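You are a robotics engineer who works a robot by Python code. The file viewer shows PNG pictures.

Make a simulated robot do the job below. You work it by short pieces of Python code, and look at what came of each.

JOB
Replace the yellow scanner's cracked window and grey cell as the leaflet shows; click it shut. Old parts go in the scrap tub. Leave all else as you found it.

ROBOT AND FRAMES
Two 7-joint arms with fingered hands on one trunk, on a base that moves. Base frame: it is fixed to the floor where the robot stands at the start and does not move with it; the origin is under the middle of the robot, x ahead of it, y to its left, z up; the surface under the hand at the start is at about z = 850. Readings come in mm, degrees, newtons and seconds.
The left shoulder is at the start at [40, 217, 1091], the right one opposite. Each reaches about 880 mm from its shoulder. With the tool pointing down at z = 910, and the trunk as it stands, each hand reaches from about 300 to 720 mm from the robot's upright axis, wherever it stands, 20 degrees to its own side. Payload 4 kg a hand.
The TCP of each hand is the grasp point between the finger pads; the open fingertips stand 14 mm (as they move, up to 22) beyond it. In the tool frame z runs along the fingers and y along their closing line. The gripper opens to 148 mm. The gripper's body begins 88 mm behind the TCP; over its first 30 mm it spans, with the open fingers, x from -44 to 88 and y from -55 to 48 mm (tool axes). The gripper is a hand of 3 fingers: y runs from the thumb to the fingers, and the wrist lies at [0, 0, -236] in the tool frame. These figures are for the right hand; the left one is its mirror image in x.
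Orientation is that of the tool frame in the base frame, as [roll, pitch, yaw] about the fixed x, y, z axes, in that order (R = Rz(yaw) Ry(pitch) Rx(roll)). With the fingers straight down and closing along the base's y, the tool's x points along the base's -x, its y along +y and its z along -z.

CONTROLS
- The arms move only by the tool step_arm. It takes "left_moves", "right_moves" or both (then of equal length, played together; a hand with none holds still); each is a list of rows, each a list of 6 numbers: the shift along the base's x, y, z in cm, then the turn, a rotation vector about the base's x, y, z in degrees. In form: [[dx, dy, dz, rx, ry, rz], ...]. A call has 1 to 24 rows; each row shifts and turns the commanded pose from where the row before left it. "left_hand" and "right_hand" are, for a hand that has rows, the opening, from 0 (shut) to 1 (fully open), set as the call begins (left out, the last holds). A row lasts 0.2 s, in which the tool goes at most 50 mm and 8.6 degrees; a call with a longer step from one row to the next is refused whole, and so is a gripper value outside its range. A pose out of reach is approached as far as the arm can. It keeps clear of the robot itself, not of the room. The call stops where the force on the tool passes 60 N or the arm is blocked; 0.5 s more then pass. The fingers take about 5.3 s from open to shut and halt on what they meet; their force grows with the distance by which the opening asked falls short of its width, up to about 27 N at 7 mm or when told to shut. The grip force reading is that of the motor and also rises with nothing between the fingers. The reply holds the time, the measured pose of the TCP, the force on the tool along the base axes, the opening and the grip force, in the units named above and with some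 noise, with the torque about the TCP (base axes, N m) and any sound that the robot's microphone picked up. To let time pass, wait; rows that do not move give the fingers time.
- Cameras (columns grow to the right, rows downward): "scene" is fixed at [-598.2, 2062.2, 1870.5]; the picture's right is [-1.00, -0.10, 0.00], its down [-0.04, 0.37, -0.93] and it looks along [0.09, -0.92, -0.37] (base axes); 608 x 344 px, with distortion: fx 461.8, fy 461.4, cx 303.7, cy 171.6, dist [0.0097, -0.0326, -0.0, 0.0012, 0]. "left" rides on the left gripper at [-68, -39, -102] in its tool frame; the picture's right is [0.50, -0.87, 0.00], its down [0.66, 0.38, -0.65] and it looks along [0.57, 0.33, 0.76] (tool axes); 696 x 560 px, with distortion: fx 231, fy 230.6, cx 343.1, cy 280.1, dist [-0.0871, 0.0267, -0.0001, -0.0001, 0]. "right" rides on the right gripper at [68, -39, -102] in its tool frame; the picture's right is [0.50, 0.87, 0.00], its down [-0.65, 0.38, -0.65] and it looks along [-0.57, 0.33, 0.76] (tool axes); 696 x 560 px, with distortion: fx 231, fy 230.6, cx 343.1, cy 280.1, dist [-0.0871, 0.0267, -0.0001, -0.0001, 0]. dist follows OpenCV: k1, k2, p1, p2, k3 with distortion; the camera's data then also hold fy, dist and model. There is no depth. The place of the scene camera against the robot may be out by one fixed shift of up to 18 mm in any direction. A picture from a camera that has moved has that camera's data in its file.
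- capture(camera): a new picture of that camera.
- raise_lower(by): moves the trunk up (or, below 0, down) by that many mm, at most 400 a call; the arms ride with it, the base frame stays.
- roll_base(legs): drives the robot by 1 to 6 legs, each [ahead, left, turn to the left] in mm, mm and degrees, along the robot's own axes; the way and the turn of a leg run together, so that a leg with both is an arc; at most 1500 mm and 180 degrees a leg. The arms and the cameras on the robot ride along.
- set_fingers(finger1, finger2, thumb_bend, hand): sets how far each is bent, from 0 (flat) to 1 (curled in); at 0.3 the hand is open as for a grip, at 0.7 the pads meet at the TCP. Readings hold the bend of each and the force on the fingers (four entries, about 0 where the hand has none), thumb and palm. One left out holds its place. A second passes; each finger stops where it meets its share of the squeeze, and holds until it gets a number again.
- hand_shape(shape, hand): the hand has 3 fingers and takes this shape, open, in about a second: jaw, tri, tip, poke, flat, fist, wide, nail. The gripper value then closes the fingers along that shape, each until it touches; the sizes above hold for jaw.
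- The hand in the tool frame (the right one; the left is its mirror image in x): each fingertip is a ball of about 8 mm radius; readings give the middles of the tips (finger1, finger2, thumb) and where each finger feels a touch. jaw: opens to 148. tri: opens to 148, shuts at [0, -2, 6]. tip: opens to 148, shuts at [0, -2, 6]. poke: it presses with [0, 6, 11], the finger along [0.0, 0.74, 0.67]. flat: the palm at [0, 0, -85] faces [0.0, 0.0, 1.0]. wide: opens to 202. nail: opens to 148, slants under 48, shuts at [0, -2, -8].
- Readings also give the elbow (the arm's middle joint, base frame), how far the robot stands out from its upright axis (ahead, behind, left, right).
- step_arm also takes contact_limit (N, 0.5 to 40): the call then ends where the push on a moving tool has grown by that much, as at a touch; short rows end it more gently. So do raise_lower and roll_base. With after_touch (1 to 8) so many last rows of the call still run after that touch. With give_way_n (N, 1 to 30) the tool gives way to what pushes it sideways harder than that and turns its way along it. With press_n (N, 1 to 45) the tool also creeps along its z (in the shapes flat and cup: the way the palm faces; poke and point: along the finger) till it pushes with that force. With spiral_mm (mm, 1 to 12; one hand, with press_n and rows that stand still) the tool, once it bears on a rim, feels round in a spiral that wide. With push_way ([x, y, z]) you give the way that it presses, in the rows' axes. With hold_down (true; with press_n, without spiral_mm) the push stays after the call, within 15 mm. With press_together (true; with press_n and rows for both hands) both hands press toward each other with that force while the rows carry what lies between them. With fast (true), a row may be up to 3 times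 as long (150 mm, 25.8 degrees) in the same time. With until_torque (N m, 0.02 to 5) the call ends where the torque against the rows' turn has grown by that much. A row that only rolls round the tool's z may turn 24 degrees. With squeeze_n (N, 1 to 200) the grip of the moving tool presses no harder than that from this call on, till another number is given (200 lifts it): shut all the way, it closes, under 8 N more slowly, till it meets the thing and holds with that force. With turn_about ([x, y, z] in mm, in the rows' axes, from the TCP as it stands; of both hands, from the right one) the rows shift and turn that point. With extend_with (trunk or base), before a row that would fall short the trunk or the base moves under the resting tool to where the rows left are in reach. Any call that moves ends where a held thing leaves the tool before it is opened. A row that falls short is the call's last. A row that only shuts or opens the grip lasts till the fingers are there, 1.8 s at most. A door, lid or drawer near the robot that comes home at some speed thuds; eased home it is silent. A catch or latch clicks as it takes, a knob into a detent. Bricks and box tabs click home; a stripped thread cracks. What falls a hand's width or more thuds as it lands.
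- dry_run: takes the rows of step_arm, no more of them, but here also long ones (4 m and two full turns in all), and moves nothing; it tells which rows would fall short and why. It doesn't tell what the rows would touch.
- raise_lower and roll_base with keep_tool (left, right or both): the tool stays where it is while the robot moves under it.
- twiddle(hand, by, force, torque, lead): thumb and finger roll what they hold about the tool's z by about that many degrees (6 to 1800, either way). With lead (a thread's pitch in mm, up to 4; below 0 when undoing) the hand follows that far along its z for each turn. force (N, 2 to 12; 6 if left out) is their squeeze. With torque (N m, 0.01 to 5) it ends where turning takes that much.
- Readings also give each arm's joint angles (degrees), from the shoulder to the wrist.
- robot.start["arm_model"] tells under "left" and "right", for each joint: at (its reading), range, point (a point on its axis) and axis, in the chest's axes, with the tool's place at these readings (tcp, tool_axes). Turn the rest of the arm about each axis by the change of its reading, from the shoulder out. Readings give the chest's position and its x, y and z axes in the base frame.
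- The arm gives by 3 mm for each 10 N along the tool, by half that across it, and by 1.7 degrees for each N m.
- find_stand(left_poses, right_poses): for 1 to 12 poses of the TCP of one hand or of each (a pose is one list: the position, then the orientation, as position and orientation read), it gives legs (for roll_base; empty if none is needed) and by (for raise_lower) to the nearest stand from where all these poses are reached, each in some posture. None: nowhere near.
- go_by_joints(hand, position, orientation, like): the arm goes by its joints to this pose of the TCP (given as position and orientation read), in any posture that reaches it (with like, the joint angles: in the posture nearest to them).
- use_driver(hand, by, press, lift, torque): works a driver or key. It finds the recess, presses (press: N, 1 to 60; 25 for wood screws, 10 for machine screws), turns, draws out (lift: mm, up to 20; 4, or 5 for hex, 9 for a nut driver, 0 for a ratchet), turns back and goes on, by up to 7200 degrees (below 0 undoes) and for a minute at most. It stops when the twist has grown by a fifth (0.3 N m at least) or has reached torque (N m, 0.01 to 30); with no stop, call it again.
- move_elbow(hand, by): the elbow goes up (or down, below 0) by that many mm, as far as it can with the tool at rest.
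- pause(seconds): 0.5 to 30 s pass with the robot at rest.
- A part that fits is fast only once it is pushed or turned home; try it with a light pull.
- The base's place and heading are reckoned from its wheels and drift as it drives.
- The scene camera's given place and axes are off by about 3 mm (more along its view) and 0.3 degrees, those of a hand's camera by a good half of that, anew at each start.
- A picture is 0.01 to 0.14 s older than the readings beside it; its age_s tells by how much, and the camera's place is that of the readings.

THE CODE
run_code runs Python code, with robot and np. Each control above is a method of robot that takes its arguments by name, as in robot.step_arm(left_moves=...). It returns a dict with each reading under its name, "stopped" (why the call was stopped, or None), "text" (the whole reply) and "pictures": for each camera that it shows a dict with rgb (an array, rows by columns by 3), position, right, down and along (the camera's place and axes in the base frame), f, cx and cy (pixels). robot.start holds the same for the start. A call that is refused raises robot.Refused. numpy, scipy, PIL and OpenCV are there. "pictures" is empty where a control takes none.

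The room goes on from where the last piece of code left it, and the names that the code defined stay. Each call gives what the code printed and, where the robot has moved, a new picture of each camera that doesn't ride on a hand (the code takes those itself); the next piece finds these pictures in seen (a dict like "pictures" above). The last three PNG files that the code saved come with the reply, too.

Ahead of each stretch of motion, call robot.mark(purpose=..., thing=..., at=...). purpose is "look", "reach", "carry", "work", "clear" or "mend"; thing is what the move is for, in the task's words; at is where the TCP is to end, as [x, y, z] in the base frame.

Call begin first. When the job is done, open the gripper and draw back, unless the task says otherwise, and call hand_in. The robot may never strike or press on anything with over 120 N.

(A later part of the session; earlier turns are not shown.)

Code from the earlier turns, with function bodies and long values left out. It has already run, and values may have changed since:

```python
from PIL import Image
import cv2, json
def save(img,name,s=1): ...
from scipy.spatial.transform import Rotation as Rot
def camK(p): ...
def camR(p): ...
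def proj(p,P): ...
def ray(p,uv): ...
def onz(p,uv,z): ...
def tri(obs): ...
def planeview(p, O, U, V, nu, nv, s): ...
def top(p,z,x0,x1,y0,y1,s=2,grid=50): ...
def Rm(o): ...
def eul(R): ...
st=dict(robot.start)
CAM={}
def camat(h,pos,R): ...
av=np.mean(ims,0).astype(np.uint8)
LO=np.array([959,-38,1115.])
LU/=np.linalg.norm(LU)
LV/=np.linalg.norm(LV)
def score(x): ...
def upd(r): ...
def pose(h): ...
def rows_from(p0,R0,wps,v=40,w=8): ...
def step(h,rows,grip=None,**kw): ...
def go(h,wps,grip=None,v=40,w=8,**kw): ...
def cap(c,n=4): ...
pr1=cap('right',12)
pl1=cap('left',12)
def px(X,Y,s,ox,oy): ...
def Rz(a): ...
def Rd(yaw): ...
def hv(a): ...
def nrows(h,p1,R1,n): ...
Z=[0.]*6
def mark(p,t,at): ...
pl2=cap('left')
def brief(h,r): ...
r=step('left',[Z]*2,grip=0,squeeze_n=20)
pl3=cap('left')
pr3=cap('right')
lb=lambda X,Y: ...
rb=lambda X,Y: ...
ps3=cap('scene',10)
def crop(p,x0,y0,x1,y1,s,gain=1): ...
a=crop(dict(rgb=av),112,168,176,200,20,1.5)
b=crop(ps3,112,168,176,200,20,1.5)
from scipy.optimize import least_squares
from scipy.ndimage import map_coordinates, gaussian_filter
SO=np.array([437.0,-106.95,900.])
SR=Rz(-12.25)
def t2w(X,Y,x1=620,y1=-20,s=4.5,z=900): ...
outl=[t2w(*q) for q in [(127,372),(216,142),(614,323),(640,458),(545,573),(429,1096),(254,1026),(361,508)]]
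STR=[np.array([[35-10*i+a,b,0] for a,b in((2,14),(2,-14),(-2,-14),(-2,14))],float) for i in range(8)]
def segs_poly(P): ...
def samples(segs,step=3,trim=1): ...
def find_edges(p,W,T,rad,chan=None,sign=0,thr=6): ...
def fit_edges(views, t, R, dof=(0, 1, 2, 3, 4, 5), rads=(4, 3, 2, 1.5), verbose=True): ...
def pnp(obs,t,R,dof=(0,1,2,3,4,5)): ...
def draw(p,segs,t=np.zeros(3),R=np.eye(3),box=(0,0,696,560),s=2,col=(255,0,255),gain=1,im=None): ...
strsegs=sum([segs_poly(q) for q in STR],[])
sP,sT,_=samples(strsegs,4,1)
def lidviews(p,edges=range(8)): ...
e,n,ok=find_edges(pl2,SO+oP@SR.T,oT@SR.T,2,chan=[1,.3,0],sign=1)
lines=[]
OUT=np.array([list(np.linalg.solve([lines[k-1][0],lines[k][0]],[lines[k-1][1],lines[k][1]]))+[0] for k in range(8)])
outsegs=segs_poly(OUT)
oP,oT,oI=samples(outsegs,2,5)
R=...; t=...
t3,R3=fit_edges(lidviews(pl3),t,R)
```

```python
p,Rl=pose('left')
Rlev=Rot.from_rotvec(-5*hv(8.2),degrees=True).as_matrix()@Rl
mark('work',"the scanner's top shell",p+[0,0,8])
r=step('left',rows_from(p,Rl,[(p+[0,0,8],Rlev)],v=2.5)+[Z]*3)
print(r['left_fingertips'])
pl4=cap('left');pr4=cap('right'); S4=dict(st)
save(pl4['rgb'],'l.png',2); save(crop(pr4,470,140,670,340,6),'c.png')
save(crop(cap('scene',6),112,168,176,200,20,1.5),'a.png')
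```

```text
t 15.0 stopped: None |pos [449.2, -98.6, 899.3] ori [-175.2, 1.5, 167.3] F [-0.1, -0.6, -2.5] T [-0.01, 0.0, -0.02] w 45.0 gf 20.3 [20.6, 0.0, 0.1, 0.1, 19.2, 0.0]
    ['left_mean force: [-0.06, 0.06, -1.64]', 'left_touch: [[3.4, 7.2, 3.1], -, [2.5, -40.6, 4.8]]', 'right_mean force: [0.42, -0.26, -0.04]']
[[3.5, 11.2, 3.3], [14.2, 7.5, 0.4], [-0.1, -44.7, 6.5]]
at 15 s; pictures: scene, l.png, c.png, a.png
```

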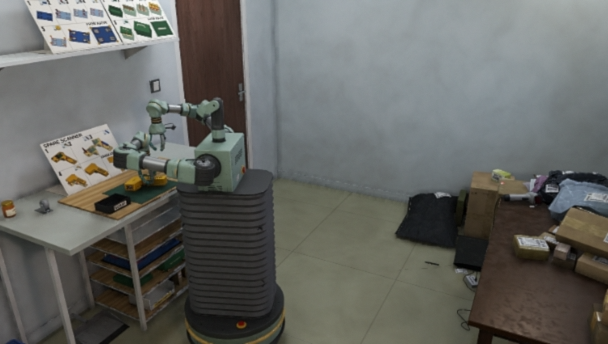

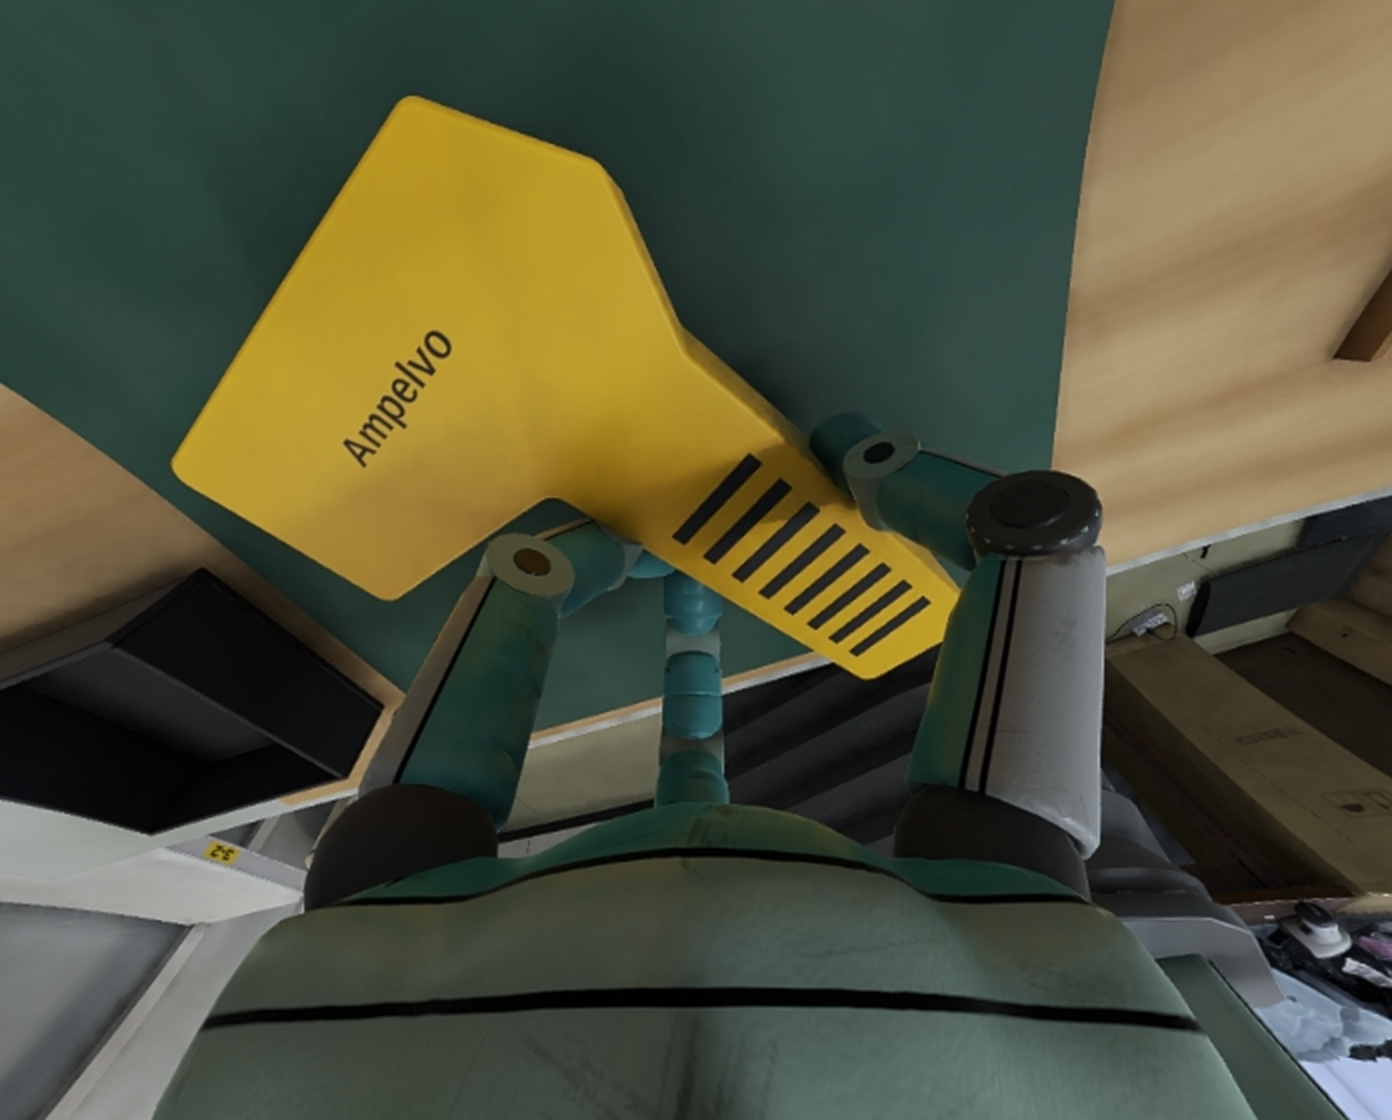

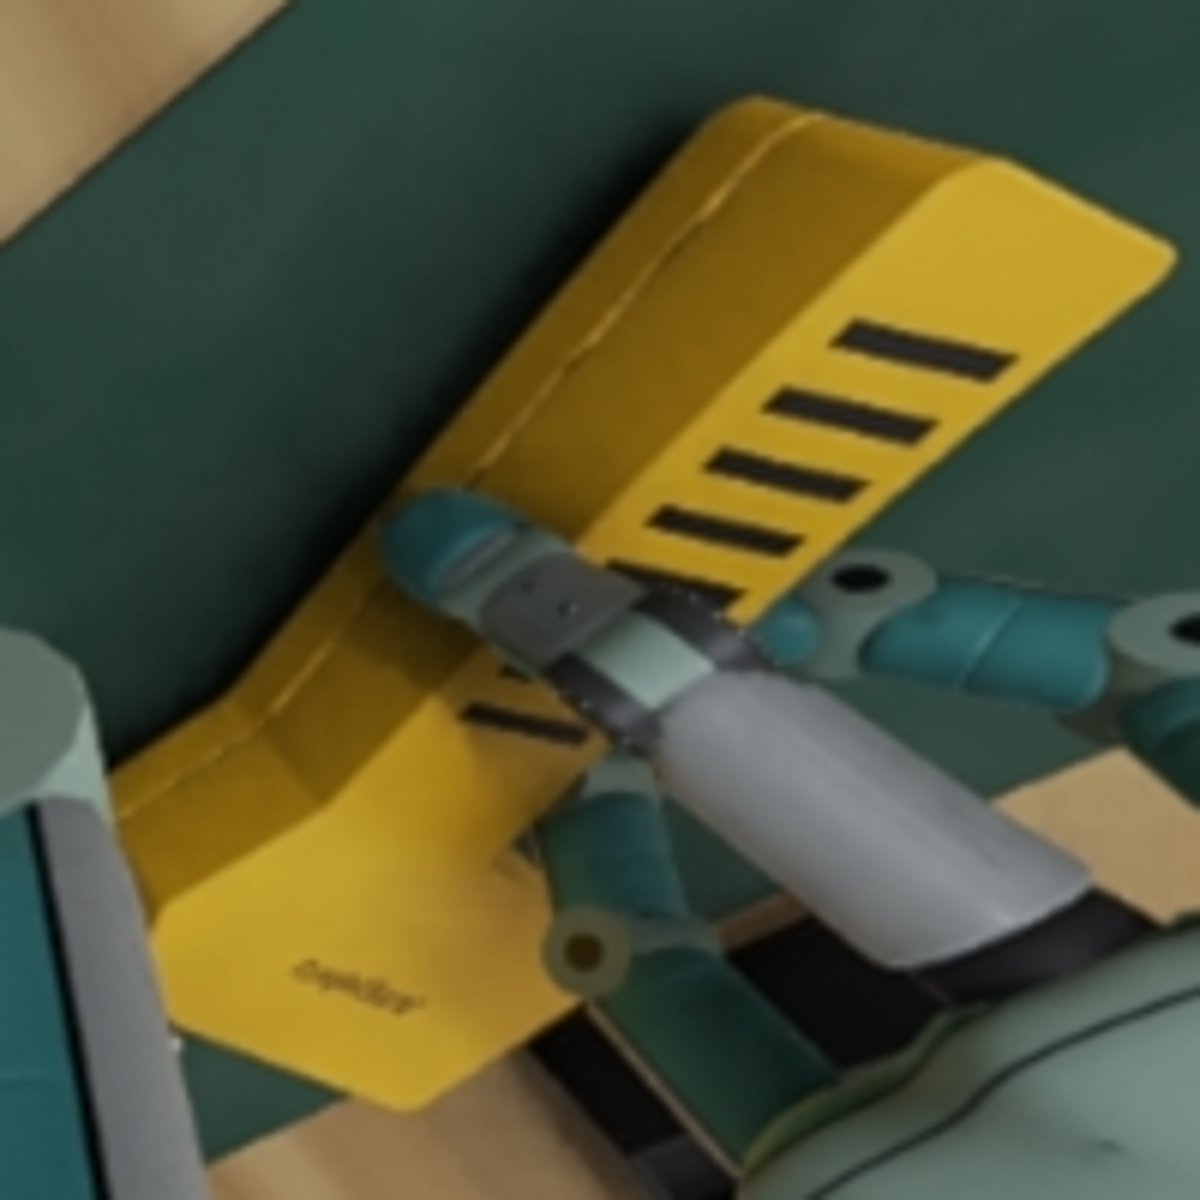

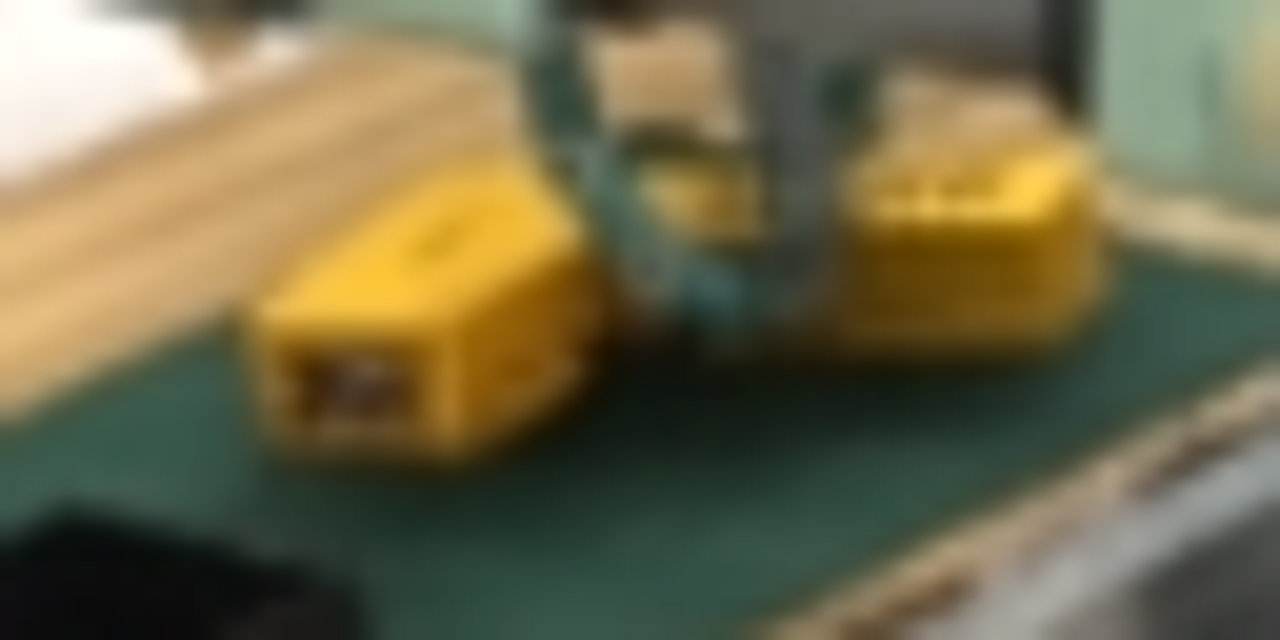

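```python
t1,R1=fit_edges(lidviews(pl1,(4,5,6,7,0)),SO+[0,1,0],SR)
def gridify(im,u0,du,v0,dv,s,g=5):
    im=im.copy();ov=im.copy();Hh,Ww=im.shape[:2]
    for k in range(-200,200):
        c=(k*g-u0)*du*s
        if 0<=c<Ww:
            cv2.line(ov,(int(round(c)),0),(int(round(c)),Hh),(255,255,255),1)
            if k%2==0: [cv2.putText(q,str(k*g),(int(c)+2,12),0,.45,(255,0,255),1) for q in(im,ov)]
        c=(k*g-v0)*dv*s
        if 0<=c<Hh:
            cv2.line(ov,(0,int(round(c))),(Ww,int(round(c))),(255,255,255),1)
            if k%2==0: [cv2.putText(q,str(k*g),(2,int(c)-2),0,.45,(255,0,255),1) for q in(im,ov)]
    return cv2.addWeighted(im,.8,ov,.2,0)
def ltop(p,t,R,z,x0,x1,y0,y1,s,gain=1,g=5):
    im=planeview(p,t+R@np.array([x1,y1,z]),-R[:,1],-R[:,0],y1-y0,x1-x0,s)
    return gridify(np.clip(im*float(gain),0,255).astype(np.uint8),y1,-1,x1,-1,s,g)
im=planeview(pl1,t1+R1@np.array([80,21.3,10]),-R1[:,0],-R1[:,2],140,70,9)
save(gridify(np.clip(im*2.,0,255).astype(np.uint8),80,-1,10,-1,9),'a.png')
save(ltop(pl1,t1,R1,-26.5,10,90,0,60,14,2.5),'b.png')
save(planeview(pr1,LO+LU*275+LV*175,LU,LV,110,120,9),'c.png')
t4,R4=fit_edges(lidviews(pl4),t3+[0,2,8],Rz(8),rads=(8,6,4,3,2,1.5))
```

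```text
fit [ 438.93 -103.53  901.48] [ -0.07  -0.42 -12.15] n 301 med 0.1
fit [ 423.47 -118.96  911.94] [0.48 1.54 8.16] n 341 med 0.18
at 15 s; pictures: a.png, b.png, c.png
```

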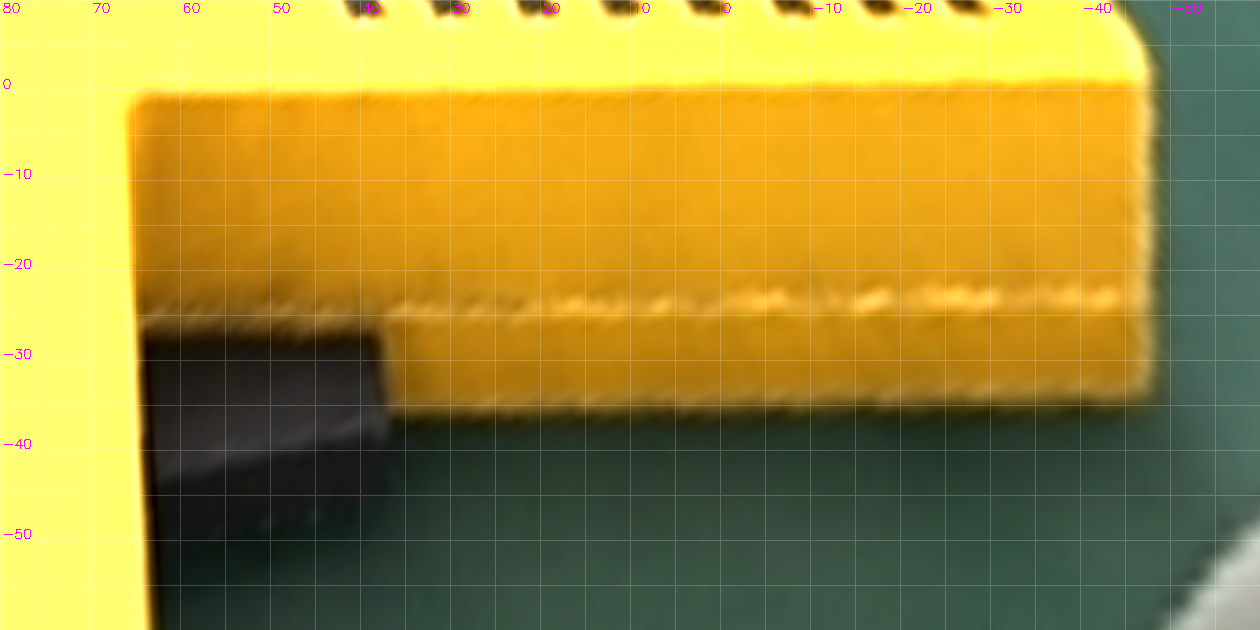

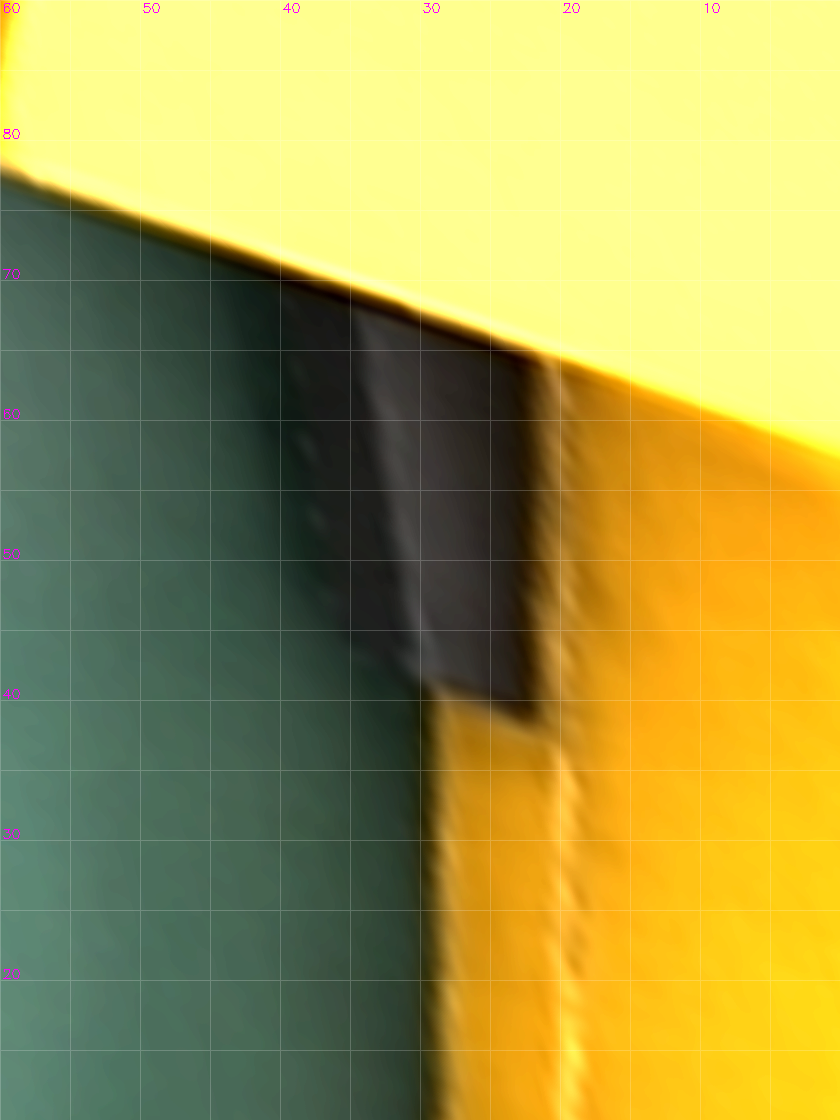

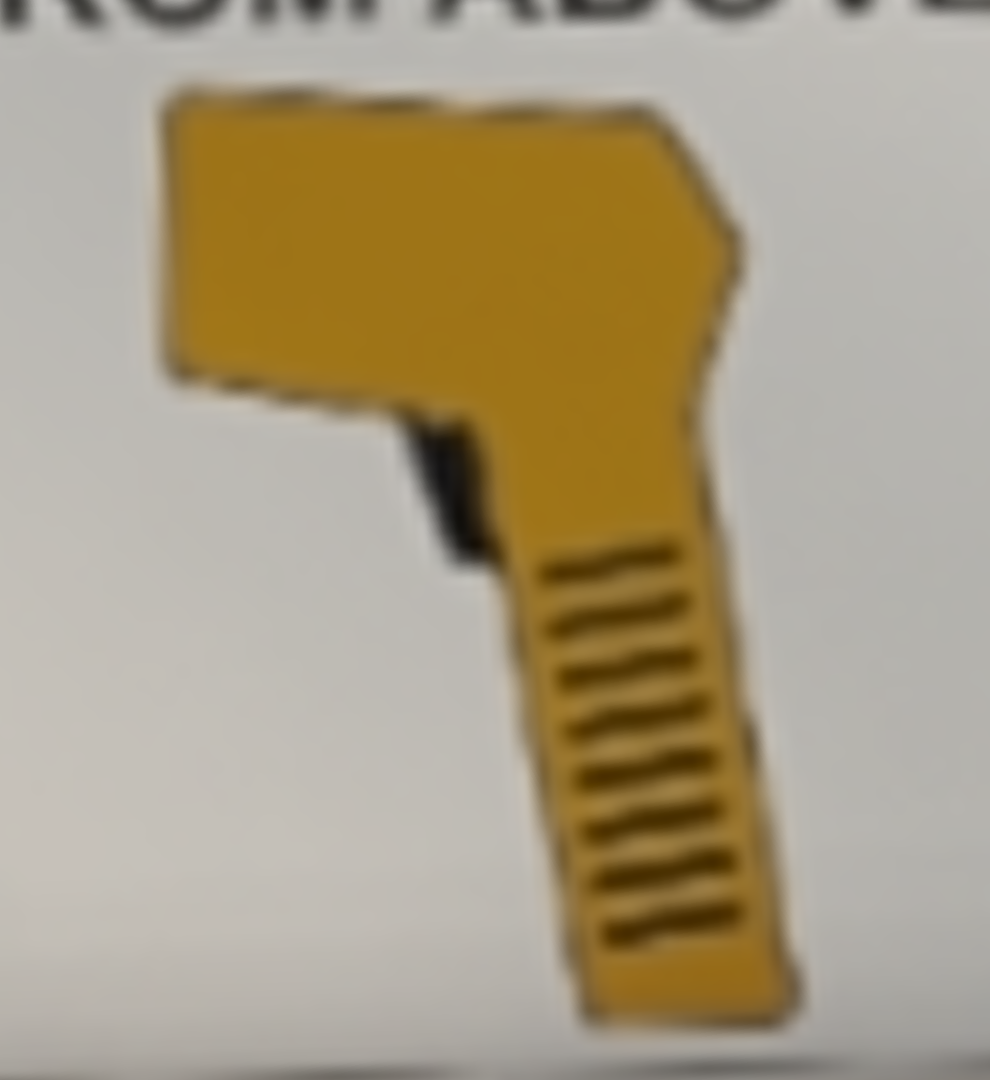

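```python
p,Rl=pose('left')
D=SR@R4.T
pt=SO+D@(p-t4); Rt=D@Rl
print(pt,eul(Rt),(pt-SO)@SR)
mark('mend','the yellow scanner',pt)
r=step('left',rows_from(p,Rl,[(pt+[0,0,6],Rt),(pt+[0,0,-0.5],Rt,2.2)],v=5,w=5))
mark('clear','the yellow scanner',pt+14*SR[:,1])
d=list(SR[:,1]*0.2)+[0,0,0]
r=step('left',[Z]+[[float(a) for a in d]]*7,grip=0.8)
print(r['left_fingertips'])
pl5=cap('left');pr5=cap('right')
save(pl5['rgb'],'l.png',2); save(pr5['rgb'],'r.png',2)
```

```text
[468.51 -97.   887.99] [-175.3     3.11  146.9 ] [ 28.68  16.41 -12.01]
t 17.0 stopped: None |pos [469.7, -97.1, 888.5] ori [-175.3, 3.2, 147.1] F [0.0, -0.4, -1.7] T [0.02, 0.0, 0.0] w 45.0 gf 19.7 [21.5, 0.0, 0.1, 0.0, 19.8, 0.1]
    ['left_touch: [[5.5, 6.8, 3.3], -, [1.9, -39.5, 4.1]]']
t 20.3 stopped: None |pos [471.2, -85.7, 889.9] ori [-175.3, 3.2, 147.1] F [-0.4, 0.2, 0.8] T [-0.01, 0.0, 0.01] w 119.4 gf 0.0 [0.0, 0.0, 0.1, 0.1, 0.0, 0.0]
[[-57.5, 33.7, 5.8], [58.1, 34.4, 6.0], [0.1, -67.4, 6.5]]
at 20 s; pictures: scene, l.png, r.png
```

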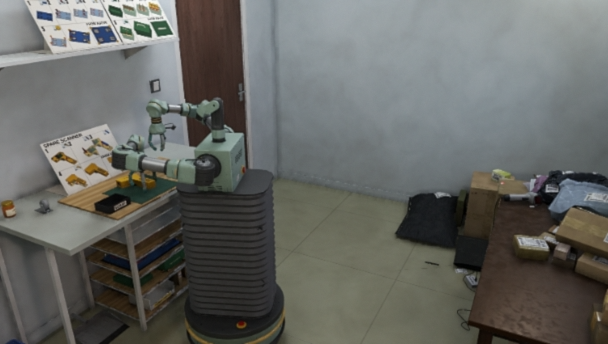

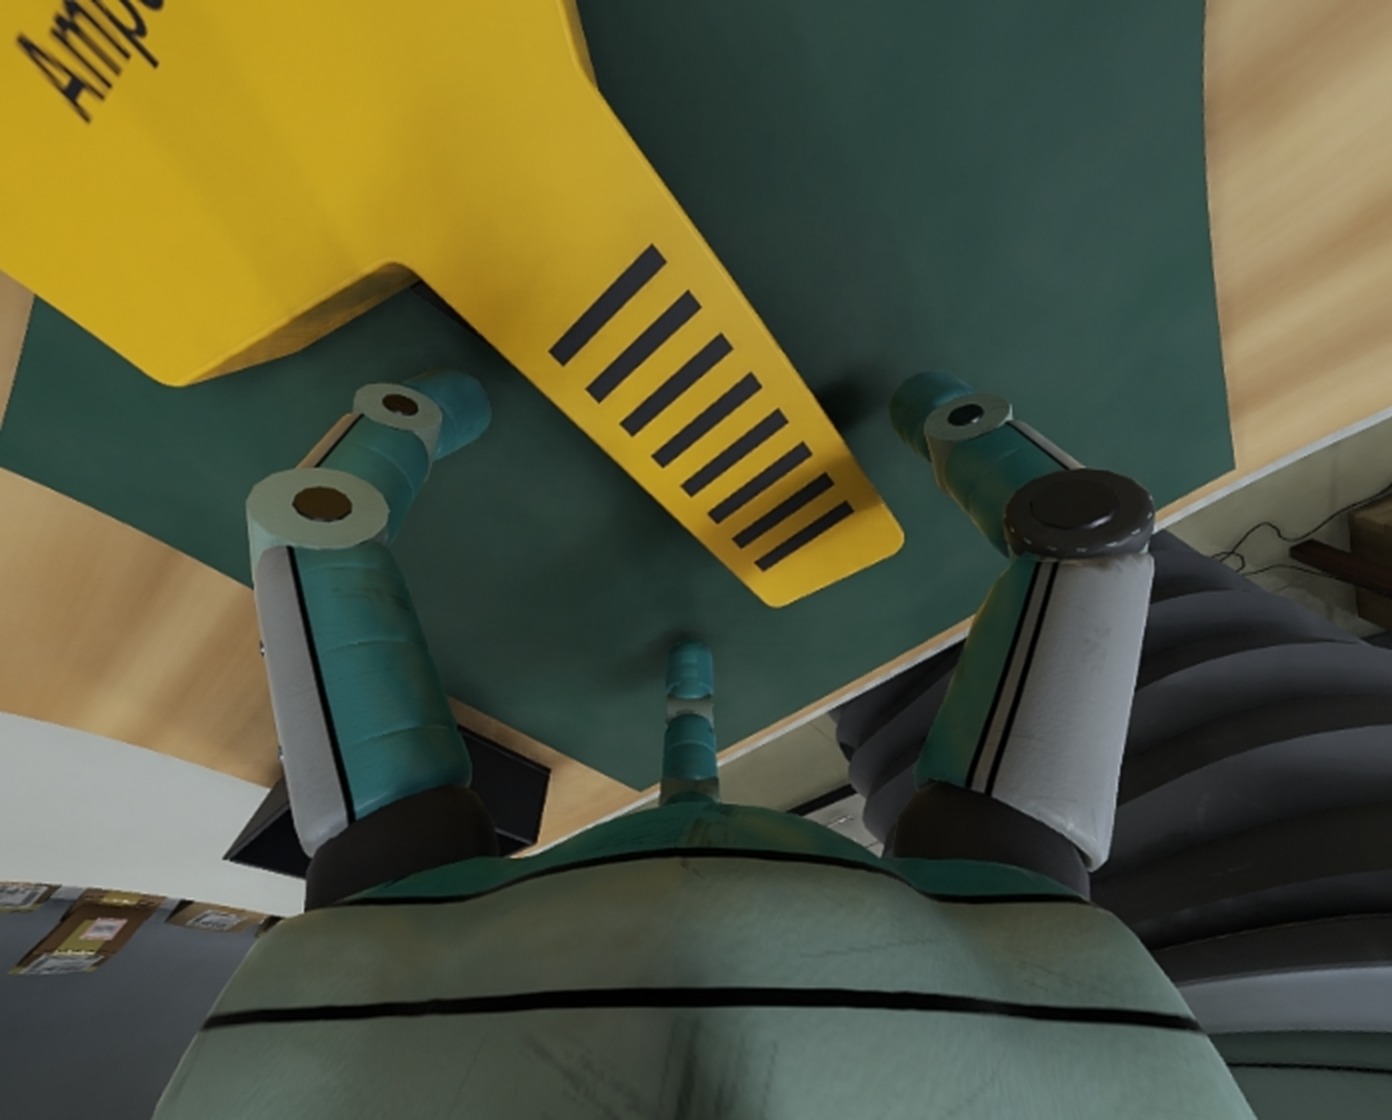

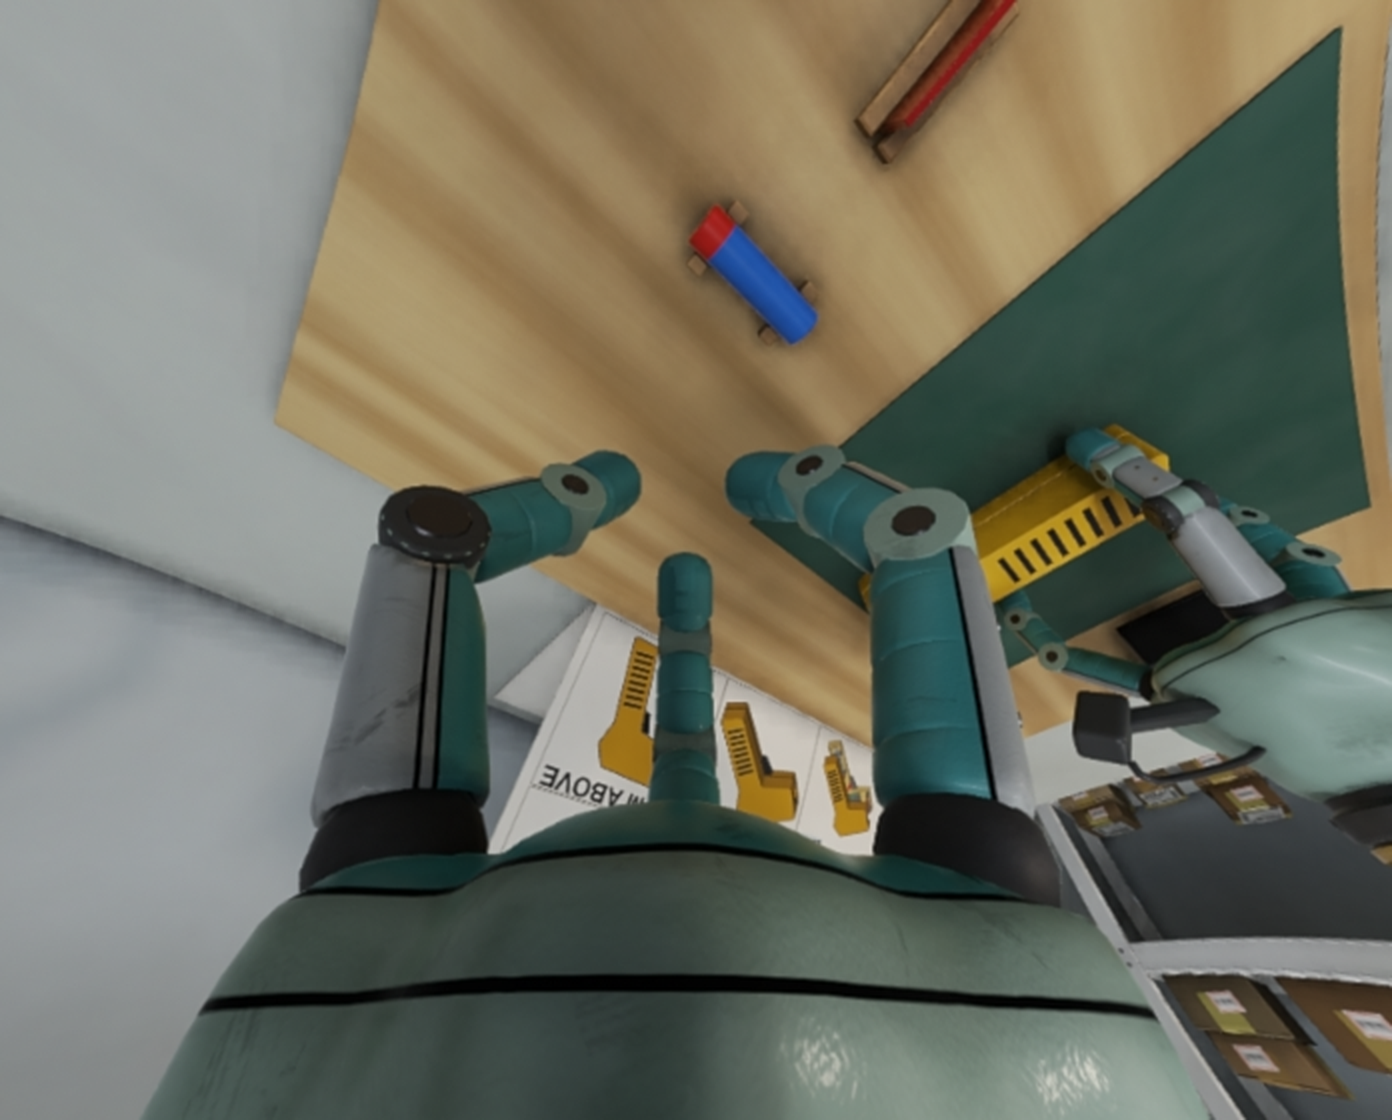

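```python
lb=lambda X,Y:(pl5,px(X,Y,2,0,0))
t,R=pnp([([35,-14,0],lb(660,252)),([35,14,0],lb(556,358)),([-35,14,0],lb(762,567)),([-35,-14,0],lb(850,506)),(OUT[0],lb(172,390)),(OUT[6],lb(775,612))],SO+[45,0,0],SR)
t5,R5=fit_edges(lidviews(pl5,(0,4,5,6)),t,R)
t5,R5=fit_edges(lidviews(pl5,(0,4,5,6)),t5,Rz(eul(R5)[2]),dof=(0,1,2,5))
fit_edges(lidviews(pr5,(6,)),t5+[3,0,0],R5,dof=(0,1,2,5))
# finger joints in tool frame
tc={h:camat(h,[0,0,0],np.eye(3)) for h in CAM}
tc['left']['position']=np.array([-68.1,-38.3,-101.9]);tc['right']['position']=np.array([66.8,-39.4,-103.1])
def onx(p,uv,x):
    d=ray(p,uv); return p['position']+d*(x-p['position'][0])/d[0]
for nm,h,pts in [('.3','left',[(1045,508),(1018,391),(985,850)]),('.38','left',[(1074,502),(965,415)]),('.48','left',[(1041,506),(893,447)]),('.62','right',[(437,518),(575,483)])]:
    sg=-1 if h=='left' else 1
    print(nm,[onx(tc[h],px(X,Y,2,0,0),sg*w) for (X,Y),w in zip(pts,(10,9,5))])
```

```text
pnp [ 480.28 -114.03  899.9 ] [  0.31   0.82 -22.47] 1.0
fit [ 480.44 -113.82  899.92] [ -0.29  -0.25 -22.8 ] n 261 med 0.17
fit [ 480.43 -113.82  899.82] [  0.     0.   -22.74] n 261 med 0.18
fit [ 483.42 -115.75  899.76] [  0.     0.   -22.52] n 173 med 0.12
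.3 [array([-10.  , -65.82, -47.83]), array([ -9.  , -78.77, -15.67]), array([ -5.  , -39.05, -86.93])]
.38 [array([-10.  , -69.28, -48.78]), array([ -9.  , -68.47, -15.75])]
.48 [array([-10.  , -65.62, -47.17]), array([ -9.  , -53.72, -15.67])]
.62 [array([ 10.  , -53.05, -43.54]), array([  9.  , -34.05, -16.24])]
at 20 s; pictures: none, as the robot has not moved
```

```python
def bend(r): return 0.3+(82-r)/185.
def tilt(hd,a): # lean the wrist toward heading hd by a degrees
    return Rot.from_rotvec(a*hv(hd+90),degrees=True).as_matrix()
hW=-12.25+98
RLh=tilt(hW,20)@Rd(hW-90)
tipW=SO+SR@np.array([58.5,31,-19])
PLh=tipW-RLh@np.array([0,-65,6.3])
Lhov=PLh+hv(hW)*25+[0,0,55]
yaw5=eul(R5)[2]
GL=np.array([8,-14.3,-6.])
PRg=t5+R5@GL; RRg=Rd(yaw5+60)
p,Rl=pose('left')
lr=rows_from(p,Rl,[(p+[0,0,42],Rl,21),(Lhov,RLh)])
n=len(lr); print(n,Lhov,PRg)
rr=[Z]*3+nrows('right',PRg+[0,0,40],RRg,8); lr+= [Z]*(len(rr)-len(lr))
print(robot.dry_run(left_moves=lr,right_moves=rr)['text'])
# thumb path heights
pp,RR=p.copy(),Rl.copy()
for q in lr[:n]:
    pp=pp+np.array(q[:3])*10; RR=Rot.from_rotvec(q[3:],degrees=True).as_matrix()@RR
    print([ (pp+RR@np.array(f)).round(0) for f in st['left_fingertips']])
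```

```text
7 [507.28  -1.08 919.69] [ 482.28 -130.11  893.82]
every row is in reach
left fingertips at the last pose, as now bent (base frame): [[569.0, 26.0, 901.0], [453.0, 34.0, 901.0], [504.0, -65.0, 936.0]]
right fingertips at the last pose, as now bent (base frame): [[459.0, -132.0, 929.0], [489.0, -107.0, 929.0], [495.0, -147.0, 929.0]]
[array([538., -89., 906.]), array([441., -26., 899.]), array([ 434., -143.,  910.])]
[array([538., -89., 927.]), array([441., -26., 920.]), array([ 434., -143.,  931.])]
[array([545., -66., 922.]), array([442., -13., 916.]), array([ 447., -129.,  932.])]
[array([551., -43., 918.]), array([444.,  -1., 912.]), array([ 461., -114.,  933.])]
[array([557., -20., 913.]), array([446.,  11., 908.]), array([474., -99., 935.])]
[array([562.,   2., 908.]), array([449.,  23., 905.]), array([488., -83., 936.])]
[array([567.,  24., 903.]), array([452.,  33., 902.]), array([502., -66., 937.])]
at 20 s; pictures: scene
```

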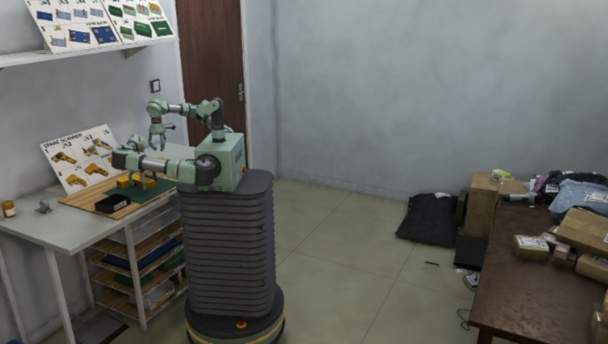

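```python
mark('reach',"the scanner's top shell",PRg)
r=upd(robot.step_arm(left_moves=lr,right_moves=rr,right_hand=(50-8)/74)); brief('left',r);brief('right',r)
mark('reach',"the scanner's lower shell",PLh)
r=upd(robot.hand_shape(shape='poke',hand='left')); brief('left',r); print(r['left_fingertips'],r['left_bend'])
pl6=cap('left');pr6=cap('right'); S6=dict(st)
save(pl6['rgb'],'l.png',2); save(pr6['rgb'],'r.png',2)
save(crop(cap('scene'),80,110,200,210,10),'s.png')
```

```text
t 23.2 stopped: None |pos [508.9, 2.1, 919.3] ori [-160.1, 0.0, 175.8] F [-0.7, 2.6, -0.7] T [-0.12, -0.02, -0.09] w 118.5 gf 0.0 [0.1, 0.2, 0.1, 0.0, 0.0, 0.0]
    ['left_touch: [-, -, [-0.7, -74.2, -1.9]]', 'right_touch: [-, [-58.0, 35.1, -16.3], -]']
t 23.2 stopped: None |pos [480.9, -129.5, 934.7] ori [179.8, -0.3, -142.8] F [0.9, -2.3, 0.8] T [0.04, 0.01, -0.14] w 82.0 gf 0.1 [0.1, 0.0, 0.1, 0.0, 0.0, 0.0]
    ['left_touch: [-, -, [-0.7, -74.2, -1.9]]', 'right_touch: [-, [-58.0, 35.1, -16.3], -]']
t 24.8 stopped: None |pos [509.3, 1.7, 919.3] ori [-160.2, 0.0, 175.9] F [0.0, -0.1, -0.3] T [0.03, 0.0, -0.02] w 0.1 gf 0.0 [0.0, 0.0, 0.0, 0.0, 0.0, 0.0]
[[-14.5, 8.9, -29.2], [15.1, 8.7, -28.8], [1.0, 4.7, 3.8]] [0.78, 0.78, 0.95]
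at 25 s; pictures: scene, l.png, r.png, s.png
```

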